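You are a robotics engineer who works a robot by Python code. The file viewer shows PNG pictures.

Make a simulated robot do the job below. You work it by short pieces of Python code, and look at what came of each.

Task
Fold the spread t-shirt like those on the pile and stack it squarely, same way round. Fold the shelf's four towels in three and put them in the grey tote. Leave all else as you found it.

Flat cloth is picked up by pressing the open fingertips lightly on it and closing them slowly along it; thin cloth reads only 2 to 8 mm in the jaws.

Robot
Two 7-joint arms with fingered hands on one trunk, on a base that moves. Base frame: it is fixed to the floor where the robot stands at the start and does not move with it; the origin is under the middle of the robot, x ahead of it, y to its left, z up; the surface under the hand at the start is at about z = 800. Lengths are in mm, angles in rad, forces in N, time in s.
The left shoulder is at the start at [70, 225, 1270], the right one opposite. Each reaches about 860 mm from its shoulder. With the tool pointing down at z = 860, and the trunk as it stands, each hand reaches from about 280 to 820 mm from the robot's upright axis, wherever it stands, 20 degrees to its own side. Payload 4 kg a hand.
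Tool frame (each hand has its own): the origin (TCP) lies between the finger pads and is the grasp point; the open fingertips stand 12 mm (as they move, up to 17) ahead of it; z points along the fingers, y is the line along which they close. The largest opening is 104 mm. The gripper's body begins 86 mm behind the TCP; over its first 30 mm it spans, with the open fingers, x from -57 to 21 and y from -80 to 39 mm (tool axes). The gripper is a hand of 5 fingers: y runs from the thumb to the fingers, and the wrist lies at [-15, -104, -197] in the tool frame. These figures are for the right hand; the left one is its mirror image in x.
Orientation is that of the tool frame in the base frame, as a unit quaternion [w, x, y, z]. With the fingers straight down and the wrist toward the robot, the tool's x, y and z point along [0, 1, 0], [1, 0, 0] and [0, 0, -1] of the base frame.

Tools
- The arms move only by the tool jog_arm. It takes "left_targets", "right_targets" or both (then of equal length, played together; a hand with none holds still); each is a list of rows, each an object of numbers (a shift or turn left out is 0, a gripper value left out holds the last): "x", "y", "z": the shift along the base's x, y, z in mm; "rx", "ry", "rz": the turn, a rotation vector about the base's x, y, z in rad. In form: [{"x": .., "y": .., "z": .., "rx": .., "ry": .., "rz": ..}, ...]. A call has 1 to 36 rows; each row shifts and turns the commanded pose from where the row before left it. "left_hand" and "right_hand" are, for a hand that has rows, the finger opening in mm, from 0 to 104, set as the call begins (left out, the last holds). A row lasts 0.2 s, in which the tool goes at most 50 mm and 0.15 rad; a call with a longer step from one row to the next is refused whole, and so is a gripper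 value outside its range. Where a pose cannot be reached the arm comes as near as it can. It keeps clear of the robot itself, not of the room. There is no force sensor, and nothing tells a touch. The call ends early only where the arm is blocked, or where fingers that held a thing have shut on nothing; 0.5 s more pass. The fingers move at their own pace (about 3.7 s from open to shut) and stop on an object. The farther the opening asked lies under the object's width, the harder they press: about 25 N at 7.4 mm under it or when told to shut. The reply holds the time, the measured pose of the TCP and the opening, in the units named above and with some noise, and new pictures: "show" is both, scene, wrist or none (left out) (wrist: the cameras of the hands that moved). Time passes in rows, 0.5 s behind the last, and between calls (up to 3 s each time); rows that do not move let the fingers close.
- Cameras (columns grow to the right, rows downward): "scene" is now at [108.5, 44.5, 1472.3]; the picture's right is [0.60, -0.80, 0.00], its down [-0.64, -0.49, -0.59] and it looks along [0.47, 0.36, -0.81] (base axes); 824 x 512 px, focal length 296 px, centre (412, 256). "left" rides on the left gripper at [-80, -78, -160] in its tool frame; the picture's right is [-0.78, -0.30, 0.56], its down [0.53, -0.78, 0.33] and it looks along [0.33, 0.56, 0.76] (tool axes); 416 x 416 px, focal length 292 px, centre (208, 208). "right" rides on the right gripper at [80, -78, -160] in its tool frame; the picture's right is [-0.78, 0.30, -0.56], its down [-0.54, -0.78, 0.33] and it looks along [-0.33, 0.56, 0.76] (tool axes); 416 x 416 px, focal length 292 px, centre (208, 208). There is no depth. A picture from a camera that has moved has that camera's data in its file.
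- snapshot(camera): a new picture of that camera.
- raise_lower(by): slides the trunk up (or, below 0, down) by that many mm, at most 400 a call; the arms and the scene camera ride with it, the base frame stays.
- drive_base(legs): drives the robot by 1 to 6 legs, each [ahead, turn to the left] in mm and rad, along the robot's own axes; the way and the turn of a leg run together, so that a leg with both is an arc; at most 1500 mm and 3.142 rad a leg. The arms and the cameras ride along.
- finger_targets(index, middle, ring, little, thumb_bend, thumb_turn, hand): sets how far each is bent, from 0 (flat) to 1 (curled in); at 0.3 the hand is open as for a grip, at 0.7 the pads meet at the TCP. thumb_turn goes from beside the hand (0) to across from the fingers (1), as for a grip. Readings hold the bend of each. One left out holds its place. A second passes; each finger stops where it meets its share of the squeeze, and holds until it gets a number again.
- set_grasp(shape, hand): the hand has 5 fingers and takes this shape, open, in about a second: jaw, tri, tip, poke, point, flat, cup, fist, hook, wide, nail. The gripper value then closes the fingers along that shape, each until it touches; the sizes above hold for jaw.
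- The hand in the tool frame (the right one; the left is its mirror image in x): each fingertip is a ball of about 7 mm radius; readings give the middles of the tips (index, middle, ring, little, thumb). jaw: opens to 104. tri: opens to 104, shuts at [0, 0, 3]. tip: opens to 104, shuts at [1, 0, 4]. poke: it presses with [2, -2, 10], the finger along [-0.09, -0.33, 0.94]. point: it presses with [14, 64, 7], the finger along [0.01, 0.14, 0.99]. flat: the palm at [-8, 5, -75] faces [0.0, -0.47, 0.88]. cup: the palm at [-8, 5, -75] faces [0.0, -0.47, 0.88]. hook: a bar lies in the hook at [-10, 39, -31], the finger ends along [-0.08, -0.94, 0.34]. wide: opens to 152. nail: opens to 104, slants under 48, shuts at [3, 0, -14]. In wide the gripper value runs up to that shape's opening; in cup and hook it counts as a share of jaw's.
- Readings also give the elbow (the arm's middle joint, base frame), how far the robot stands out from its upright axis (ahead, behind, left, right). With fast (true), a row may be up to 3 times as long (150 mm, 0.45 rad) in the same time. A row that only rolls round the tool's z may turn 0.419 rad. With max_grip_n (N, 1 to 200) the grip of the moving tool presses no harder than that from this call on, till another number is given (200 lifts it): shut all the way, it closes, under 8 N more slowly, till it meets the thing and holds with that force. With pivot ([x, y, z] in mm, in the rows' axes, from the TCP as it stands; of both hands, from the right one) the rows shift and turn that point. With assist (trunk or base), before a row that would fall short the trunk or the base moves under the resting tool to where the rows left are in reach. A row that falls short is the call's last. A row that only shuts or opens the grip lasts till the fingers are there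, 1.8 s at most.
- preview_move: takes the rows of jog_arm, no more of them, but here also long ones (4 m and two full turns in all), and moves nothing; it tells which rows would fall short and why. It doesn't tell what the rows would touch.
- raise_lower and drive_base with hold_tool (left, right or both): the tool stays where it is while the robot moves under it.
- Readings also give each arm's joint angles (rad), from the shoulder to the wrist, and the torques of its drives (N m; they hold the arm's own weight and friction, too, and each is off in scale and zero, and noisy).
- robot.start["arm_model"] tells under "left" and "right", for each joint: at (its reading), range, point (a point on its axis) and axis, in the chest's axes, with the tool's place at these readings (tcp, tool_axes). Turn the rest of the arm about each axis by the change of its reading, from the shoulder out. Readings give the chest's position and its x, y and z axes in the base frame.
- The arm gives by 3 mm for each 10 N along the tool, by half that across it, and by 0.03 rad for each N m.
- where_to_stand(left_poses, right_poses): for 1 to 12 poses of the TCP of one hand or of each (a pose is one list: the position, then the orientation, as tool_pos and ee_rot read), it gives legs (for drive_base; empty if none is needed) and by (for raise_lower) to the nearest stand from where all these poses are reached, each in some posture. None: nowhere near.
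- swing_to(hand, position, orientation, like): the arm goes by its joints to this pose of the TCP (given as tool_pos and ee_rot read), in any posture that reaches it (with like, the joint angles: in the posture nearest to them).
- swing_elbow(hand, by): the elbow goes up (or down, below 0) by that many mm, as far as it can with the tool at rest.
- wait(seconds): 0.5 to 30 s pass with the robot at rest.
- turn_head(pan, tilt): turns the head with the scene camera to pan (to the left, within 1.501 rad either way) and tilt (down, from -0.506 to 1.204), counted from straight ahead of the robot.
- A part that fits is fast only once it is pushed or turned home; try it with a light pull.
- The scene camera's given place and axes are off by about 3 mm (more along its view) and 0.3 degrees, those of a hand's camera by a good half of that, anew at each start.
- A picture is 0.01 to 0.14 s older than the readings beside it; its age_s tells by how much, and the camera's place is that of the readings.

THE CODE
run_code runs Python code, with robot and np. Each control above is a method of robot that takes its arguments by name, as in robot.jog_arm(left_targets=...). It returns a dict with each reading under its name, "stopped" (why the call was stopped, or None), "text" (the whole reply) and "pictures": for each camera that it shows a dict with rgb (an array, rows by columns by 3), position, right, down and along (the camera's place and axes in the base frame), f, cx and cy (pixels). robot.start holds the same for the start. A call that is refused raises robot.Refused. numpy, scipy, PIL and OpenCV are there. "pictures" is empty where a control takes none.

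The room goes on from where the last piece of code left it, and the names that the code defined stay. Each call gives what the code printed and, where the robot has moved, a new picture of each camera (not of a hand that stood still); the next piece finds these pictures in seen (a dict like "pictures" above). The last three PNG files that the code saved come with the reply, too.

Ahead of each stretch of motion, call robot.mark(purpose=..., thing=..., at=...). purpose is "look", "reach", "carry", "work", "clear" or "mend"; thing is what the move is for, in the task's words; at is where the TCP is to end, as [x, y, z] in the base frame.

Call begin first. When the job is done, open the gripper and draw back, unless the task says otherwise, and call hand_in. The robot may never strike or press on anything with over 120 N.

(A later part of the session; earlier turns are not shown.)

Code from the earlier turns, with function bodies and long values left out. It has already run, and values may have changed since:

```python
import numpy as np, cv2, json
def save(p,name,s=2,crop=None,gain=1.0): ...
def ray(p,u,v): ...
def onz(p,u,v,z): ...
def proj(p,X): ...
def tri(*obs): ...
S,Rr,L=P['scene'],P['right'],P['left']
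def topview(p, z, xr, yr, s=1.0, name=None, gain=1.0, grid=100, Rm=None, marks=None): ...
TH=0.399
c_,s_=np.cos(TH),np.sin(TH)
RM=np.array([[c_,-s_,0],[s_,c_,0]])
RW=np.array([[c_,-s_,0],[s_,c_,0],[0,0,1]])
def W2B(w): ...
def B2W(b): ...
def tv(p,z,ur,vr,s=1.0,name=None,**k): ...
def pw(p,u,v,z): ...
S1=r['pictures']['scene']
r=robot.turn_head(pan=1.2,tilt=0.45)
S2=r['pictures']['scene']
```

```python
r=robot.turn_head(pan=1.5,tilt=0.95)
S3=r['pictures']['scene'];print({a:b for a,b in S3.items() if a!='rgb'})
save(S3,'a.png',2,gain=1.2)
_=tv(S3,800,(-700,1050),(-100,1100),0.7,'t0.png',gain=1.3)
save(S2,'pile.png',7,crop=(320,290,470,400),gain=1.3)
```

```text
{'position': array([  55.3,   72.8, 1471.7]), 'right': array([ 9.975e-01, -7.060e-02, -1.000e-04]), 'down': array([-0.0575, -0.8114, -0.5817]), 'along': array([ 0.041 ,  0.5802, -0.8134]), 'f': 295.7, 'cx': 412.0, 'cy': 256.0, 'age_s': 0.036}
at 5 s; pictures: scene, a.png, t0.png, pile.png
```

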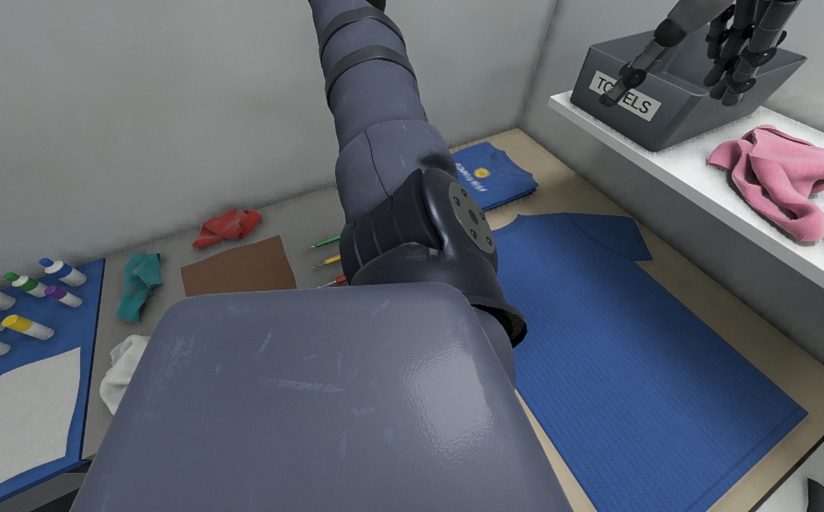

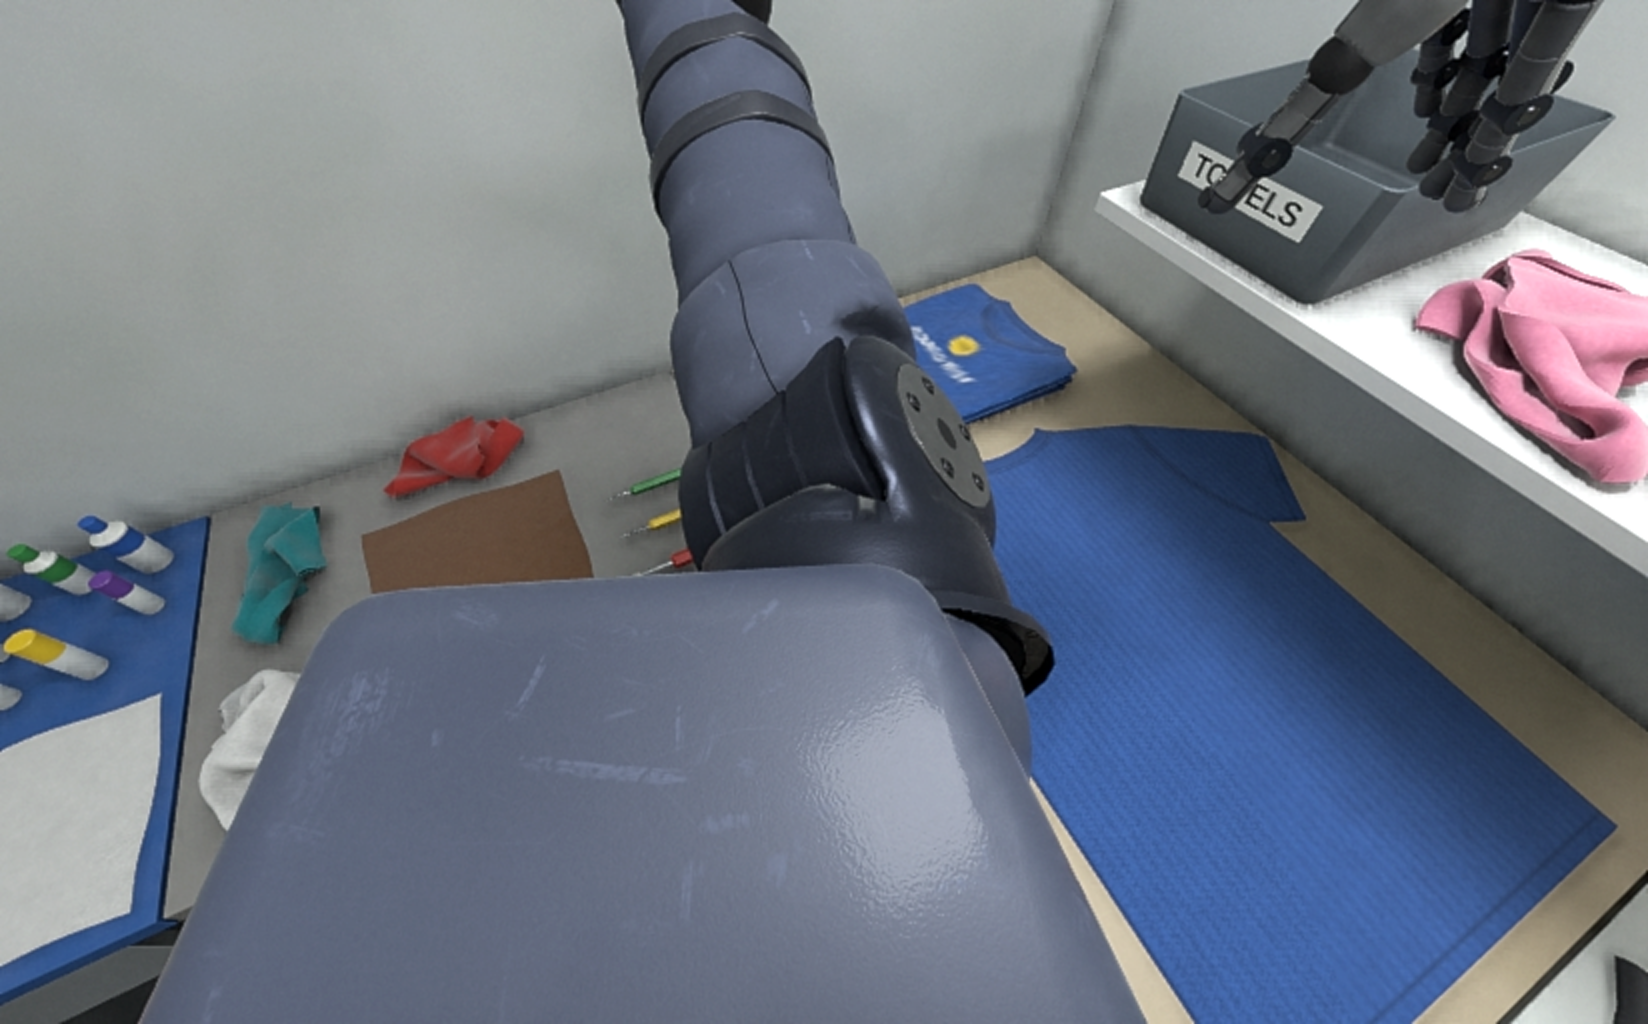

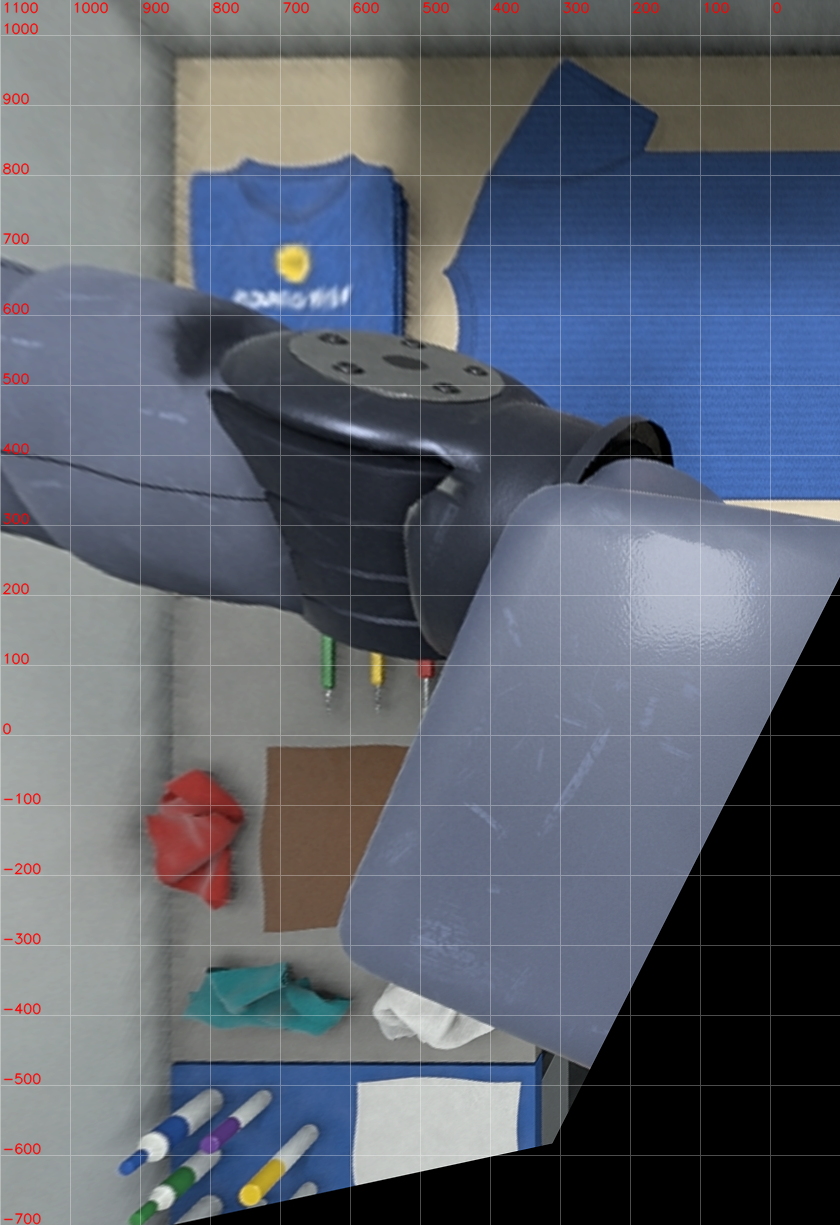

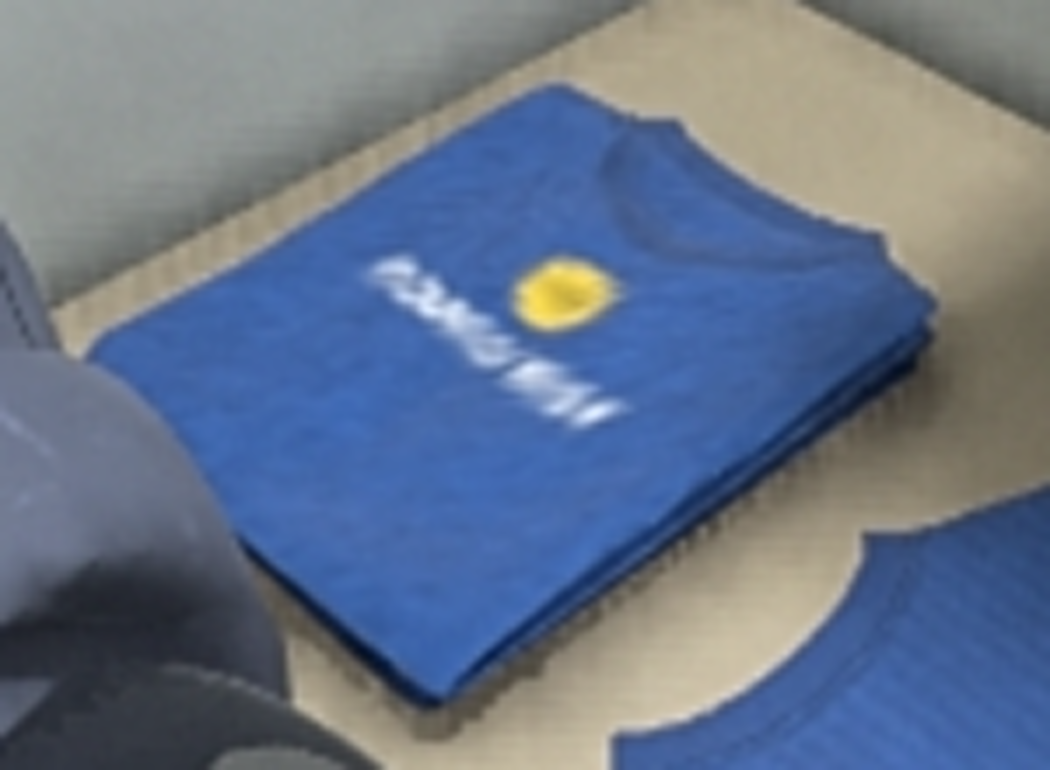

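```python
from scipy.spatial.transform import Rotation as Ro, Slerp
from scipy.optimize import least_squares
_=tv(S2,832,(380,900),(450,900),2.0,'t0.png',gain=1.3,grid=50)
def T(*obs):
    X,e=tri(*obs);return B2W(X).round(1),e
print('logo',T((S,248.5,201.5),(L,161,388),(S2,400.8,332),(S3,481.5,173)))
print('tote FL top',T((S,242.5,48.5),(S2,454,231.5),(S3,590,46.5)))
print('tote FR top',T((S,350,60),(S3,697,95.5)))
print('tote BR top',T((S,395,8.5),(S2,588.5,224),(S3,807,58)))
print('tote BL top',T((S2,500,207),(L,66,130)), pw(L,66,130,1265),pw(L,9,215,1265))
print('tote FR bot',pw(S,354,114,1150),pw(S2,528,299,1150),pw(S3,655,152,1150))
print('tote FL bot',pw(S2,454,268,1150),pw(S3,570,102,1150))
print('shelf FL',T((S,247,106),(L,90,346),(S2,438,266),(S3,550,96)))
print('shelf FL under',T((S,249,115),(S2,438.5,273),(S3,548,105)))
AM=robot.start['arm_model']
def rot(ax,a):
    return Ro.from_rotvec(np.array(ax)/np.linalg.norm(ax)*a).as_matrix()
def fk(h,q):
    m=AM[h];R=np.eye(3);t=np.zeros(3);pts=[]
    for i in range(7):
        p=np.array(m['point'][i]);pts.append(R@p+t)
        Ri=rot(m['axis'][i],q[i]-m['at'][i]);ti=p-Ri@p
        t=R@ti+t;R=R@Ri
    return R@np.array(m['tcp'])+t, R@np.array(m['tool_axes']).T, np.array(pts)
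for h in('left','right'):
    p,R,pts=fk(h,AM[h]['at'])
    print(h,np.linalg.norm(pts[3]-pts[1]),np.linalg.norm(pts[5]-pts[3]),R.T@(pts[5]-p),R.T@(pts[6]-p))
    p,R,pts=fk(h,np.zeros(7));print(p.round(),R.round(2),pts.round())
```

```text
logo (array([644.2, 653.8, 833.5]), [0.8, 5.6, 3.0, 3.2])
tote FL top (array([ 636.4,  445.4, 1261.7]), [1.0, 0.8, 1.0])
tote FR top (array([ 701.9,  269.8, 1237.1]), [0.2, 0.2])
tote BR top (array([ 915.7,  241.9, 1263.6]), [1.0, 0.6, 0.5])
tote BL top (array([ 328.3,  159.1, 1466.2]), [22.0, 22.0]) [ 914.1  248.2 1265. ] [ 912.3  449.9 1265. ]
tote FR bot [ 668.3  263.5 1150. ] [ 664.6  256.5 1150. ] [ 673.9  257.9 1150. ]
tote FL bot [ 661.6  457.8 1150. ] [ 666.2  458.1 1150. ]
shelf FL (array([ 631.5,  487.8, 1157.3]), [1.2, 3.9, 1.6, 1.7])
shelf FL under (array([ 584.6,  445.6, 1168.7]), [1.4, 1.2, 0.4])
left 330.53067936274846 310.5539566645385 [  14.99833 -104.44384 -197.25001] [  14.9185   -71.27737 -153.39958]
[  35.  210. -860.] [[ 0.   0.8 -0.6]
 [ 1.   0.   0. ]
 [ 0.  -0.6 -0.8]] [[  70.  155.    0.]
 [  70.  225.    0.]
 [  70.  225.  -99.]
 [  90.  225. -330.]
 [  70.  225. -429.]
 [  70.  225. -640.]
 [  70.  225. -695.]]
right 330.70305411350523 310.70611516350954 [ -14.99844 -104.43674 -197.18676] [ -15.06938  -71.36278 -153.26706]
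[  35. -210. -861.] [[-0.   0.8 -0.6]
 [ 1.   0.   0. ]
 [ 0.  -0.6 -0.8]] [[  70. -155.    0.]
 [  70. -225.   -0.]
 [  70. -225.  -99.]
 [  90. -225. -330.]
 [  70. -225. -429.]
 [  70. -225. -640.]
 [  70. -225. -695.]]
at 5 s; pictures: t0.png
```

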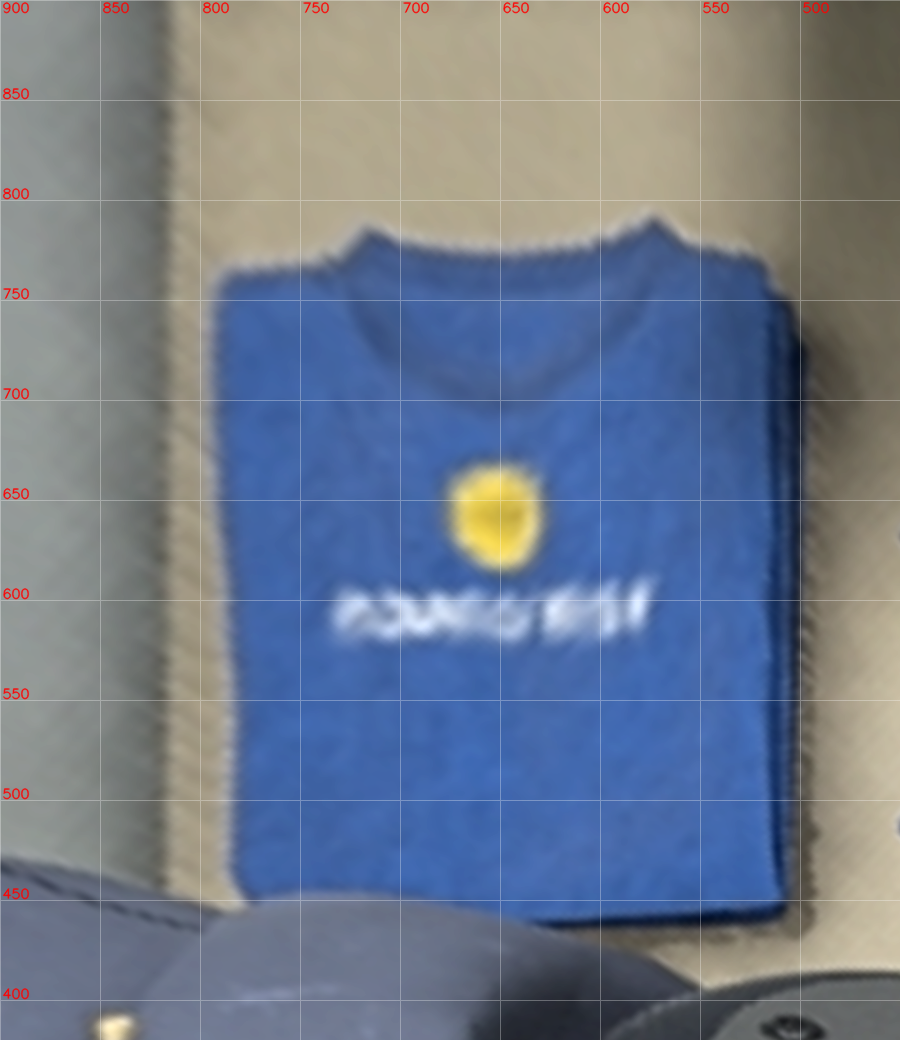

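```python
RDOWN=np.array([[0,1,0],[1,0,0],[0,0,-1.]]).T
def Rz(a): return rot([0,0,1],a)
def Rx(a): return rot([1,0,0],a)
def Ry(a): return rot([0,1,0],a)
def tool(yaw=0,pitch=0,roll=0):
    # work-frame orientation: yaw of thumb->fingers line from +U; pitch>0 fingers lean forward (wrist back); roll>0 wrist leans to the left
    return Rz(yaw)@Rx(-roll)@Ry(-pitch)@RDOWN
def quat(R):
    q=Ro.from_matrix(R).as_quat();return [float(q[3]),float(q[0]),float(q[1]),float(q[2])]
def Rq(q): return Ro.from_quat([q[1],q[2],q[3],q[0]]).as_matrix()
def pose(w,R): return [float(a) for a in W2B(w)]+quat(RW@R)
def wts(l=None,r=None):
    kw={}
    if l: kw['left_poses']=[pose(*a) for a in l]
    if r: kw['right_poses']=[pose(*a) for a in r]
    try: o=robot.where_to_stand(**kw)
    except robot.Refused as e: print('ref',e);return
    legs=o.get('legs') if isinstance(o,dict) else None
    if legs is None: print(o);return
    x,y,th=0,0,0
    for a,t in legs:
        if abs(t)<1e-6: x+=a*np.cos(th);y+=a*np.sin(th)
        else: x+=a/t*(np.sin(th+t)-np.sin(th));y+=-a/t*(np.cos(th+t)-np.cos(th))
        th+=t
    print(legs,o.get('by'),'->',B2W([x,y,0]).round()[:2],round(th-TH,2))
    return o
o=wts(l=[([450,780,840],tool(0.8))],r=[([450,530,840],tool(0.8))]);print(o)
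wts(l=[([770,780,840],tool(0.8))],r=[([770,530,840],tool(0.8))])
wts(l=[([770,780,840],tool(0.8,0.6))],r=[([770,530,840],tool(0.8,0.6))])
wts(l=[([610,780,840],tool(0.8,0.0))],r=[([610,530,840],tool(0.8,0.0))])
wts(l=[([610,780,840],tool(0.8,0.6))],r=[([610,530,840],tool(0.8,0.6))])
wts(l=[([900,300,805],tool(0.2))])
wts(l=[([820,300,805],tool(0.2))],r=[([820,-210,805],tool(0))])
for z in(100,200,300,400):
    print(z,[pw(S,u,v,z)[:2] for u,v in[(400,422),(430,428),(455,447),(472,475)]],[np.linalg.norm(pw(S,u,v,z)[:2]).round() for u,v in[(400,422),(430,428),(455,447),(472,475)]])
save(S,'a.png',5,crop=(340,380,660,512),gain=2.5)
save(S1,'b.png',5,crop=(320,200,620,380),gain=2.5)
```

```text
[[0.0, -0.785], [-212.1, 0.0], [0.0, 1.309]] -200.0 -> [-80. 196.] 0.12
{'stopped': None, 'text': 'legs: [[0.0, -0.785], [-212.1, 0.0], [0.0, 1.309]]\nby: -200.0', 'legs': [[0.0, -0.785], [-212.1, 0.0], [0.0, 1.309]], 'by': -200.0, 'pictures': {}}
{'stopped': None, 'text': 'legs: None\nby: None', 'legs': None, 'by': None, 'pictures': {}}
{'stopped': None, 'text': 'legs: None\nby: None', 'legs': None, 'by': None, 'pictures': {}}
{'stopped': None, 'text': 'legs: None\nby: None', 'legs': None, 'by': None, 'pictures': {}}
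[[0.0, 0.785], [106.1, 0.0], [0.0, 0.262]] -200.0 -> [98. 40.] 0.65
[[0.0, 0.785], [106.1, 0.0], [0.0, -1.047]] -200.0 -> [98. 40.] -0.66
[[0.0, 0.785], [106.1, 0.0], [0.0, -0.524]] -200.0 -> [98. 40.] -0.14
100 [array([263. ,  86.5]), array([272.4, -36.5]), array([ 233.5, -144.8]), array([ 162.2, -220.6])] [np.float64(277.0), np.float64(275.0), np.float64(275.0), np.float64(274.0)]
200 [array([252.4,  80.1]), array([261.1, -33.9]), array([ 225. , -134.3]), array([ 158.9, -204.6])] [np.float64(265.0), np.float64(263.0), np.float64(262.0), np.float64(259.0)]
300 [array([241.8,  73.7]), array([249.8, -31.4]), array([ 216.6, -123.9]), array([ 155.6, -188.6])] [np.float64(253.0), np.float64(252.0), np.float64(250.0), np.float64(245.0)]
400 [array([231.1,  67.3]), array([238.5, -28.8]), array([ 208.1, -113.4]), array([ 152.4, -172.7])] [np.float64(241.0), np.float64(240.0), np.float64(237.0), np.float64(230.0)]
at 5 s; pictures: scene, a.png, b.png
```

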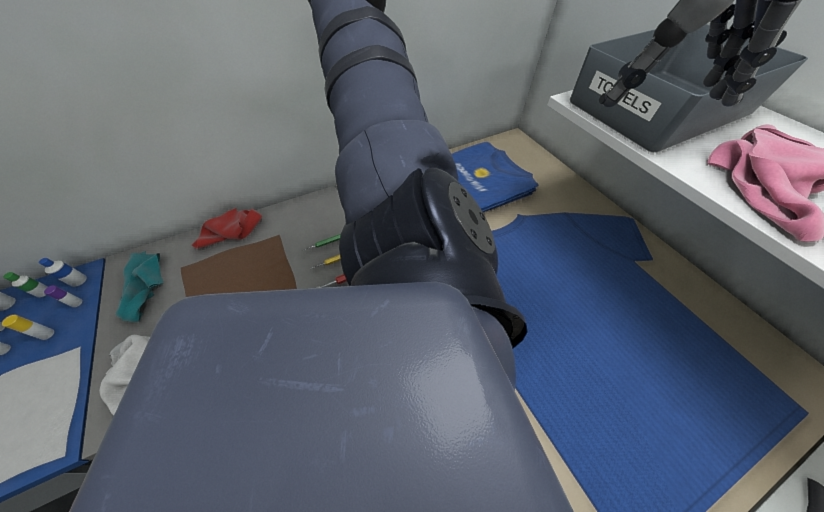

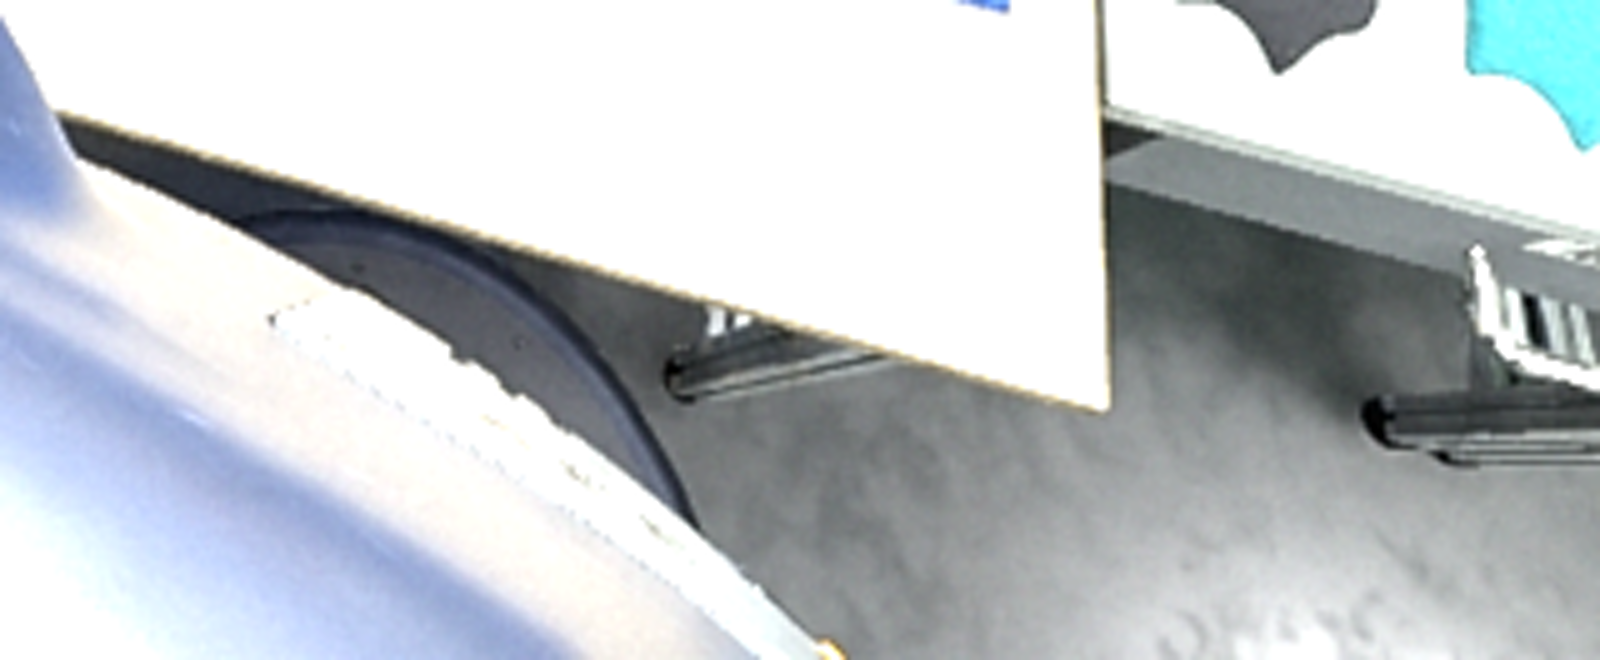

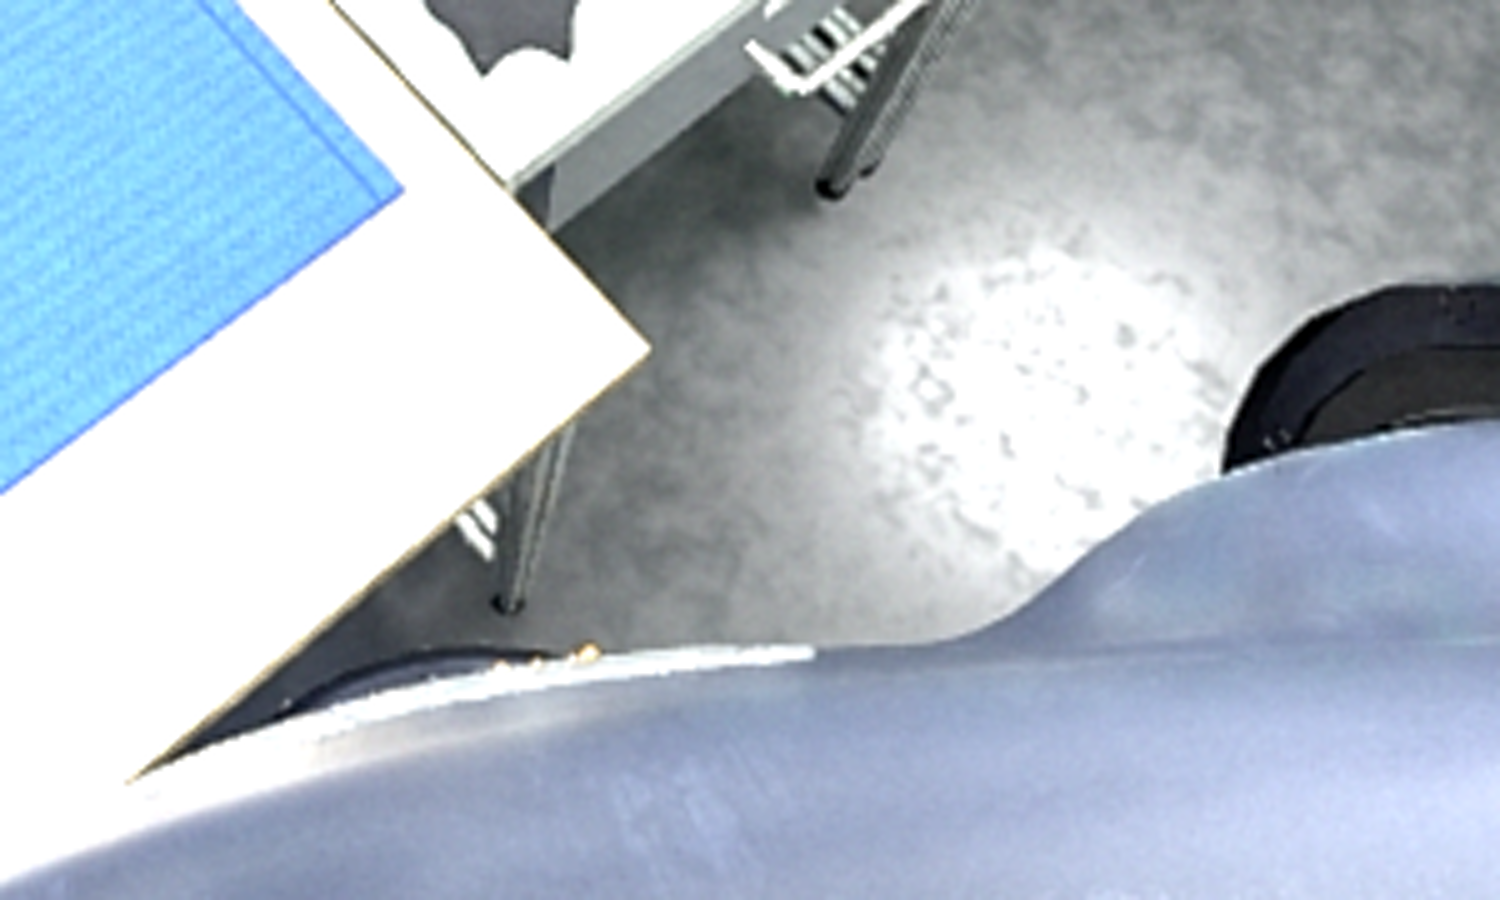

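```python
ST=dict(r); CMD={}
def upd(r,sync=()):
    global ST
    ST=dict(r)
    for h in sync: CMD[h]=meas(h)
def meas(h): return B2W(ST[h+'_tool_pos']), RW.T@Rq(ST[h+'_ee_rot'])
def basepose():
    x,y,t=ST['robot x, y, heading'];w=B2W([x,y,0]);return np.array([w[0],w[1],t-TH])
def rep(hs=('left','right')):
    print('t',ST['clock'],'stop',ST['stopped'],'base',basepose().round(2),'chest z',ST['chest position'][2])
    for h in hs:
        p,R=meas(h)
        e=p-CMD[h][0] if h in CMD else 0*p
        ea=Ro.from_matrix(R@CMD[h][1].T).as_rotvec() if h in CMD else np.zeros(3)
        print(' ',h,p.round(1),'err',e.round(1),ea.round(3),'w',ST[h+'_grip_width'],'elb',B2W(ST[h+'_elbow']).round(),'q',np.round(ST[h+'_joint angles'],2),'tq',np.round(ST[h+'_joint torques'],1))
def rows_of(h,path):
    p0,R0=CMD[h];rows=[]
    for p,R in path:
        d=W2B(np.asarray(p,float)-p0);rv=W2B(Ro.from_matrix(R@R0.T).as_rotvec())
        rows.append(dict(x=float(d[0]),y=float(d[1]),z=float(d[2]),rx=float(rv[0]),ry=float(rv[1]),rz=float(rv[2])))
        p0,R0=np.asarray(p,float),R
    return rows
def jog(l=None,r=None,lh=None,rh=None,show=None,quiet=False,**kw):
    a={}
    if l is not None and r is not None:
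        n=max(len(l),len(r));l=list(l)+[l[-1]]*(n-len(l));r=list(r)+[r[-1]]*(n-len(r))
    if l is not None: a['left_targets']=rows_of('left',l)
    if r is not None: a['right_targets']=rows_of('right',r)
    if lh is not None: a['left_hand']=float(lh)
    if rh is not None: a['right_hand']=float(rh)
    if show: a['show']=show
    o=robot.jog_arm(**a,**kw);upd(o)
    for h,pa in(('left',l),('right',r)):
        if pa is not None: CMD[h]=(np.asarray(pa[-1][0],float),pa[-1][1])
    if not quiet or o['stopped']: rep([h for h,pa in(('left',l),('right',r)) if pa is not None])
    if o['stopped']:
        print(o['text'][:600])
        for h,pa in(('left',l),('right',r)):
            if pa is not None: CMD[h]=meas(h)
    return o
def prev(l=None,r=None):
    a={}
    if l is not None and r is not None:
        n=max(len(l),len(r));l=list(l)+[l[-1]]*(n-len(l));r=list(r)+[r[-1]]*(n-len(r))
    if l is not None: a['left_targets']=rows_of('left',l)
    if r is not None: a['right_targets']=rows_of('right',r)
    o=robot.preview_move(**a);print(o['text'][:900]);return o
from scipy.interpolate import PchipInterpolator, CubicSpline
def ease(n):
    t=np.arange(1,n+1)/n
    v=np.minimum(1,np.minimum((np.arange(n)+0.7)/2.2,(n-np.arange(n)-0.3)/2.2)) if n>2 else np.ones(n)
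    return np.cumsum(v)/v.sum()
def curve(wps):
    P_=np.array([w[0] for w in wps],float);Rs=Ro.from_matrix(np.array([w[1] for w in wps]))
    seg=[max(np.linalg.norm(P_[i+1]-P_[i]),333*(Rs[i+1]*Rs[i].inv()).magnitude(),1e-3) for i in range(len(wps)-1)]
    s=np.r_[0,np.cumsum(seg)];Ltot=s[-1];s=s/Ltot
    f=PchipInterpolator(s,P_) if len(wps)>2 else (lambda t:P_[0]+np.multiply.outer(t,P_[1]-P_[0]))
    sl=Slerp(s,Rs)
    return f,sl,Ltot
def path(start,wps,step=40,n=None):
    if isinstance(start,str): start=CMD[start]
    f,sl,Ltot=curve([start]+list(wps))
    m=n or max(1,int(np.ceil(Ltot/step)))
    while True:
        t=np.clip(ease(m),0,1);ps=f(t);Rs=sl(t).as_matrix()
        pp=np.vstack([start[0],ps]);RR=np.concatenate([[start[1]],Rs])
        d=np.linalg.norm(np.diff(pp,axis=0),axis=1).max()
        a=max(Ro.from_matrix(RR[i+1]@RR[i].T).magnitude() for i in range(m))
        if n or(d<=min(step*1.1,49) and a<=0.147*min(1,step*1.1/49+0.3)): break
        m+=1
    return list(zip(ps,Rs))
def path2(lw,rw,step=40):
    n=max(len(path('left',lw,step)),len(path('right',rw,step)))
    return path('left',lw,n=n),path('right',rw,n=n)
def snap(c='scene'):
    o=robot.snapshot(camera=c)
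    return o['pictures'][c] if 'pictures' in o else o
upd(r,('left','right'))
robot.mark(purpose="reach",thing="spread t-shirt",at=list(W2B([250,262,830])))
o=robot.drive_base(legs=[[0,0.45]]);upd(o,('left','right'))
o=robot.turn_head(pan=0.05,tilt=1.0);upd(o,('left','right'));rep()
S4=o['pictures']['scene']
print('leg',pw(S,474,456,0),pw(S1,422,321,0))
lp,rp=path2([([250,262,850],tool(0))],[([357,-212,850],tool(0))])
print(len(lp));prev(lp,rp)
_=tv(S4,802,(100,1050),(-400,950),1.1,'t0.png',gain=1.3)
```

```text
t 9.2 stop None base [1.65 1.59 0.04] chest z 1270.4
  left [ 305.3  364.4 1328.7] err [0. 0. 0.] [0. 0. 0.] w 103.7 elb [ -17.  533. 1372.] q [ 0.72  1.93  0.14  2.2   1.99 -1.53  0.63] tq [ 1.8  8.1  4.2 -4.  -0.5  0.7  0. ]
  right [ 371.    47.2 1400.1] err [0. 0. 0.] [0. 0. 0.] w 103.7 elb [ 291. -272. 1520.] q [ 2.44  0.24 -1.38  1.71  1.82 -1.78  1.51] tq [ 8.2  2.   5.3 -2.9 -0.6  0.1 -0. ]
leg [ 230.4 -236.4    0. ] [ 232.4 -239.1    0. ]
16
left hand would fall short: row 5, 6, 7, 8, 9, 10, 11, 12, 13, 14, 15, 16 (row 5: joint 4 at its end (1 is at the shoulder); short by 36.0 mm and 0.0 rad; another posture of the arm reaches the last pose; with assist the robot looks for a place from which the rows are in reach)
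right hand would fall short: row 8, 9, 10, 11, 12, 13, 14, 15, 16 (row 8: joint 4 at its end (1 is at the shoulder); short by 27.0 mm and 0.0 rad; another posture of the arm reaches the last pose; with assist the robot looks for a place from which the rows are in reach)
left fingertips at the last pose, as now bent (base frame): [[184.0, 355.0, 847.0], [179.0, 371.0, 846.0], [173.0, 387.0, 850.0], [164.0, 400.0, 869.0], [74.0, 315.0, 848.0]]
right fingertips at the last pose, as now bent (base frame): [[463.0, -29.0, 847.0], [470.0, -44.0, 846.0], [477.0, -60.0, 850.0], [481.0, -74.0, 869.0], [357.0, -80.0, 848.0]
at 9 s; pictures: scene, right, left, t0.png
```

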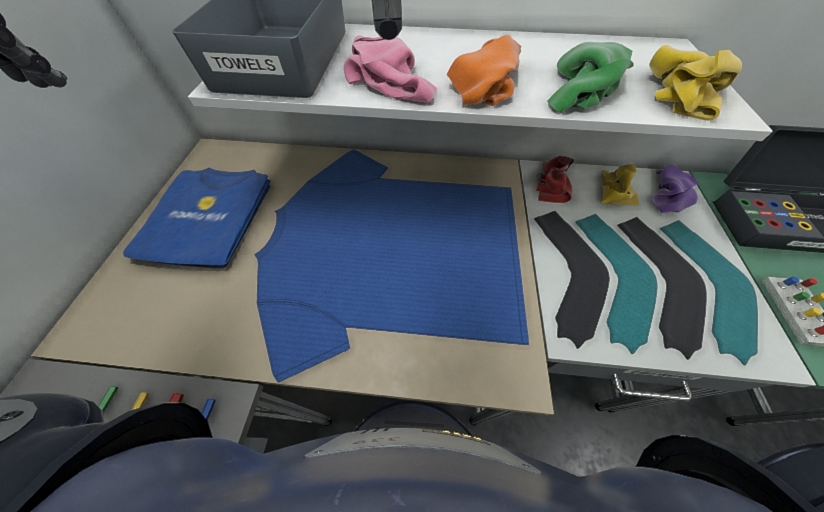

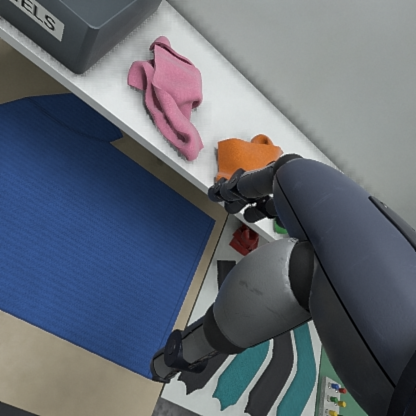

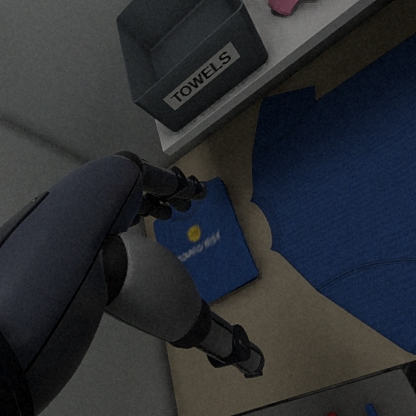

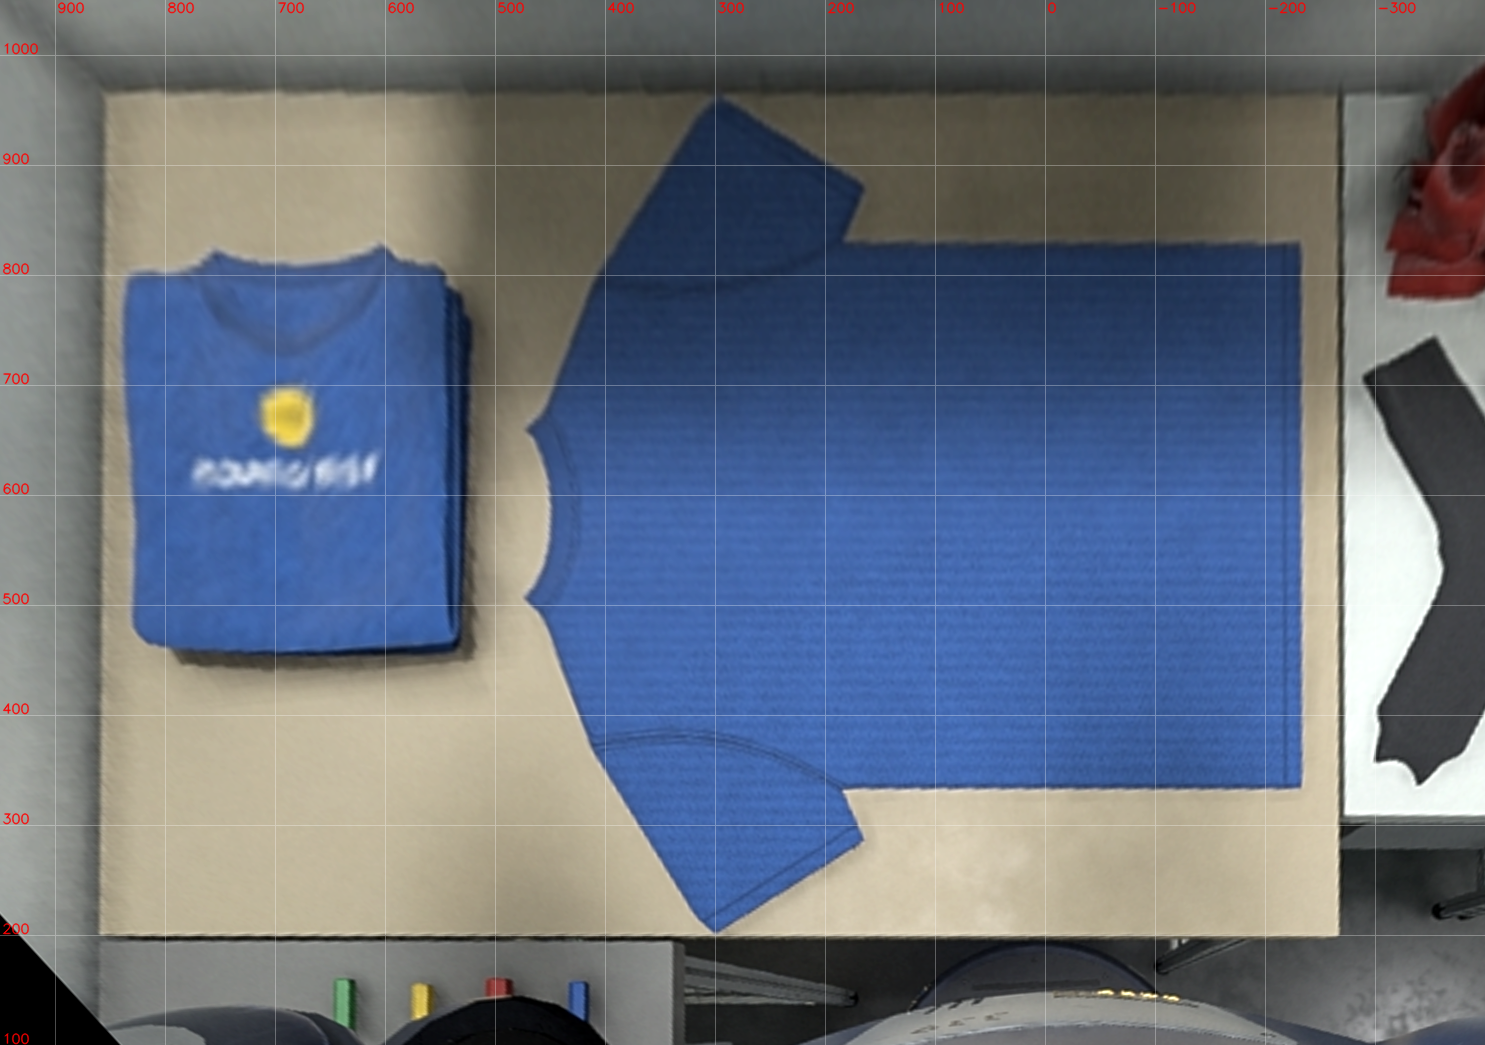

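```python
for q4 in(0.035,0.1,0.3,0.6,2.2,2.51):
    p,R,pts=fk('left',[0,0,0,q4,0,0,0]);print(q4,np.linalg.norm(pts[5]-pts[1]))
print('left leg foot',pw(S4,329,420,0),'right',pw(S4,473,420,0))
lp,rp=path2([([410,340,1150],tool(0)),([370,300,980],tool(0)),([250,262,850],tool(0))],[([440,-110,1180],tool(0)),([420,-190,1000],tool(0)),([357,-212,850],tool(0))])
print(len(lp));prev(lp,rp)
_=tv(S4,802,(180,480),(120,480),3,'t0.png',gain=1.3,grid=20)
_=tv(S4,802,(280,480),(-280,-100),4,'t1.png',gain=1.3,grid=20)
save(S4,'a.png',5,crop=(110,150,290,290),gain=1.3)
```

```text
0.035 640.4316122714465
0.1 641.0344250451654
0.3 638.6480555140313
0.6 623.1406143924191
2.2 326.48446040058474
2.51 237.63194734724524
left leg foot [176.1 377.9   0. ] right [ 238.6 -245.4    0. ]
17
left hand would fall short: row 15, 16, 17 (row 15: joint 1, 4 at its end (1 is at the shoulder); short by 38.0 mm and 0.0 rad; another posture of the arm reaches the last pose; with assist the robot looks for a place from which the rows are in reach)
left fingertips at the last pose, as now bent (base frame): [[184.0, 355.0, 847.0], [179.0, 371.0, 846.0], [173.0, 387.0, 850.0], [164.0, 400.0, 869.0], [74.0, 315.0, 848.0]]
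right fingertips at the last pose, as now bent (base frame): [[463.0, -29.0, 847.0], [470.0, -44.0, 846.0], [477.0, -60.0, 850.0], [481.0, -75.0, 869.0], [357.0, -80.0, 848.0]]
at 9 s; pictures: scene, t0.png, t1.png, a.png
```

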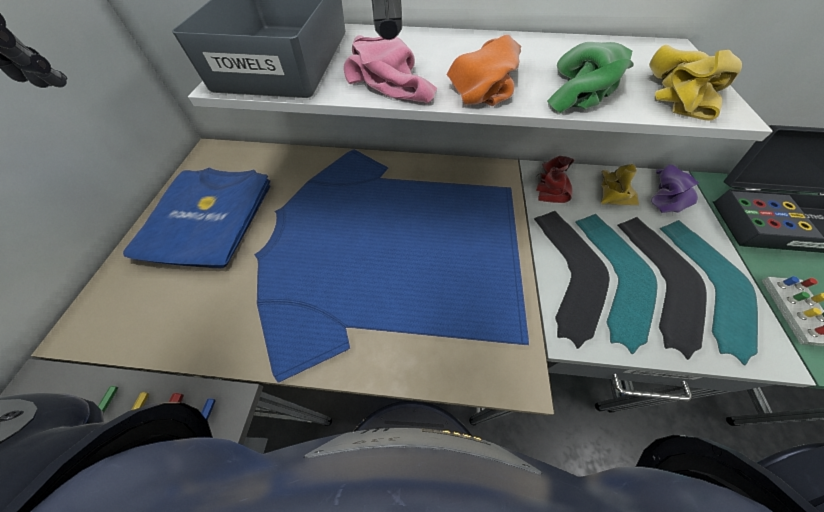

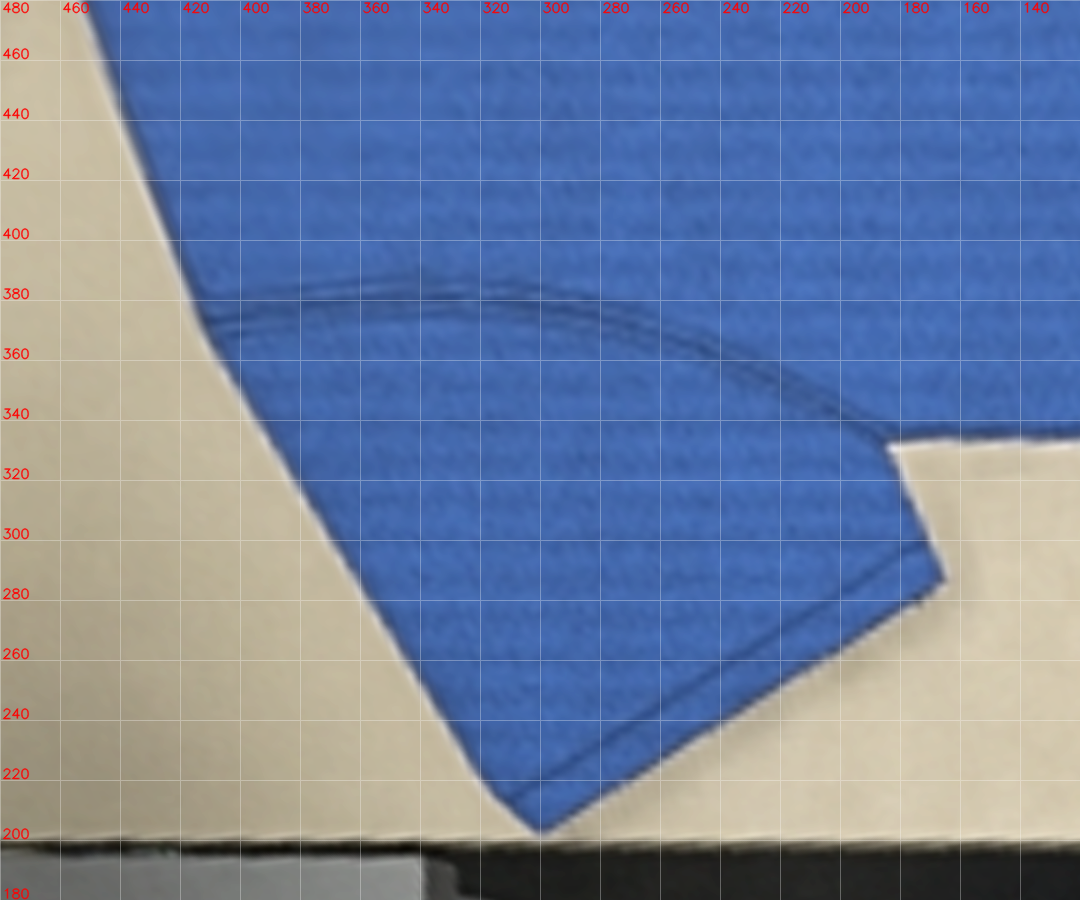

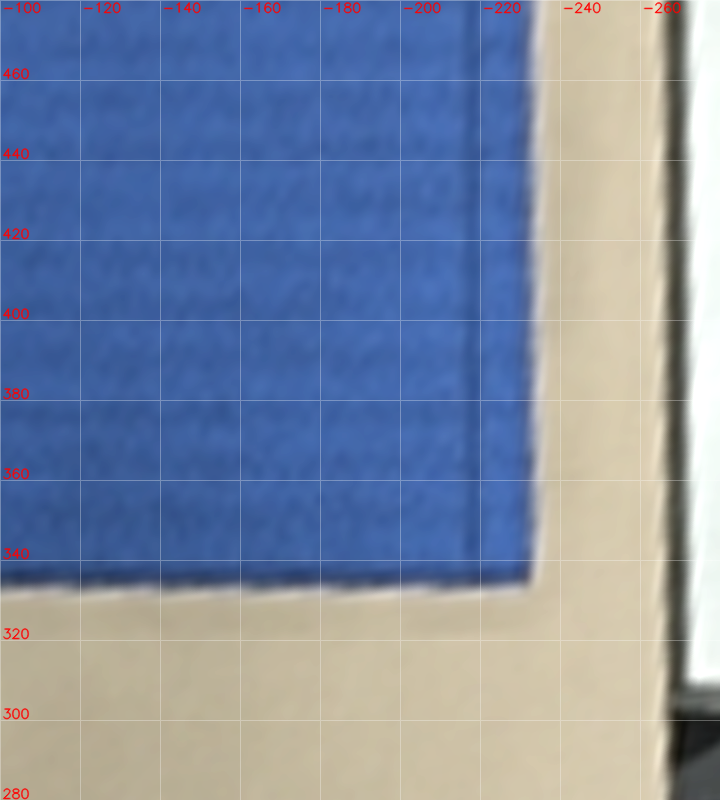

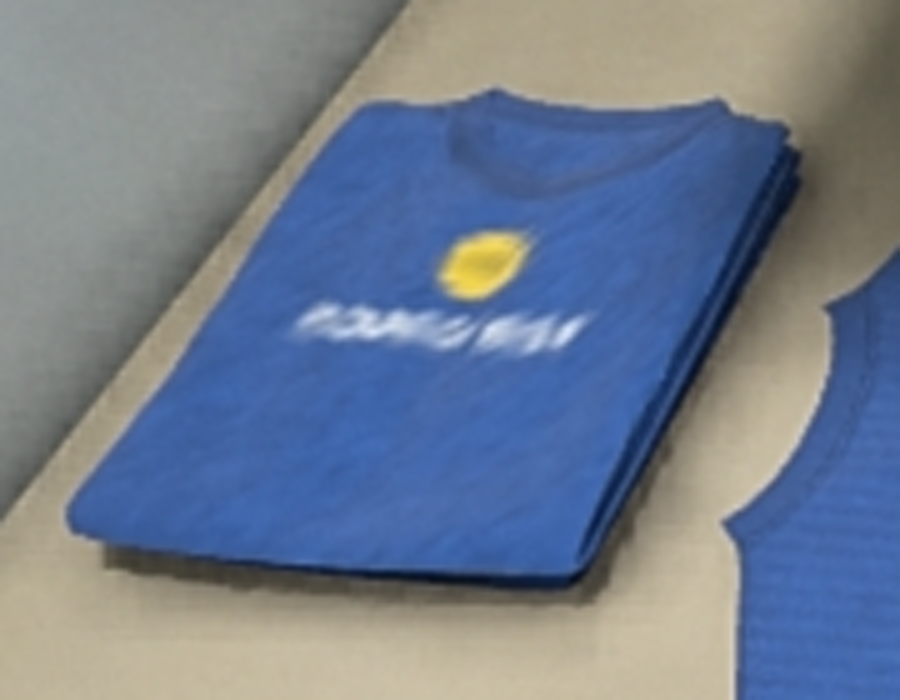

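```python
robot.mark(purpose="reach",thing="spread t-shirt, near sleeve and hem corner",at=list(W2B([250,268,830])))
lp,rp=path2([([410,340,1150],tool(0)),([360,290,900],tool(0))],[([440,-110,1180],tool(0)),([380,-205,900],tool(0))])
o=jog(lp,rp,lh=36,rh=36)
print(ST['left_fingertips'],ST['right_fingertips'],ST['left_bend'])
o=robot.raise_lower(by=110,hold_tool='both');upd(o);rep()
print(ST['left_fingertips'],ST['right_fingertips'],ST['left_bend'])
```

```text
t 13.0 stop None base [1.65 1.59 0.04] chest z 1270.1
  left [359.2 290.3 900.2] err [-0.8  0.3  0.2] [ 0.     0.    -0.003] w 36.2 elb [ 214.  515. 1323.] q [-1.16  2.11  0.25  2.39  0.05 -0.92  2.03] tq [ 9.   3.4  3.5  2.3 -0.5 -0.3 -0. ]
  right [ 379.8 -205.3  900.1] err [-0.2 -0.3  0.1] [ 0.001 -0.002  0.002] w 35.8 elb [ 251. -502. 1228.] q [ 1.38  1.11 -2.16  2.43  0.2  -1.24  1.79] tq [ 7.3  1.6  5.5  2.4 -0.6 -0.1 -0.1]
[[-6.5, 25.0, 3.2], [10.5, 25.1, 3.0], [26.3, 25.4, 0.2], [41.7, 27.7, -11.9], [-0.5, -26.0, 3.3]] [[6.3, 25.4, 4.4], [-10.8, 24.6, 3.6], [-26.5, 25.6, 0.7], [-41.9, 26.6, -12.0], [-0.2, -25.9, 3.7]] [0.56, 0.56, 0.56, 0.56, 0.56, 1.0]
t 14.1 stop None base [1.65 1.59 0.04] chest z 1283.4
  left [359.7 290.4 900.2] err [-0.3  0.4  0.2] [ 0.     0.    -0.003] w 36.2 elb [ 263.  478. 1356.] q [-1.16  2.32  0.13  2.36 -0.08 -0.93  2.31] tq [ 9.3  2.8  2.8  2.1 -0.4 -0.6 -0. ]
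  right [ 379.9 -205.1  900.4] err [-0.1 -0.1  0.4] [ 0.001 -0.002  0.002] w 35.8 elb [ 253. -499. 1234.] q [ 1.34  1.09 -2.16  2.4   0.16 -1.23  1.81] tq [ 7.   1.2  5.   2.5 -0.6 -0.2 -0. ]
[[-6.5, 25.0, 3.2], [10.5, 25.1, 3.0], [26.3, 25.4, 0.2], [41.7, 27.7, -11.9], [-0.5, -26.0, 3.3]] [[6.3, 25.4, 4.4], [-10.8, 24.6, 3.6], [-26.5, 25.6, 0.7], [-41.9, 26.6, -12.0], [-0.2, -25.9, 3.7]] [0.56, 0.56, 0.56, 0.56, 0.56, 1.0]
at 14 s; pictures: scene, right, left
```

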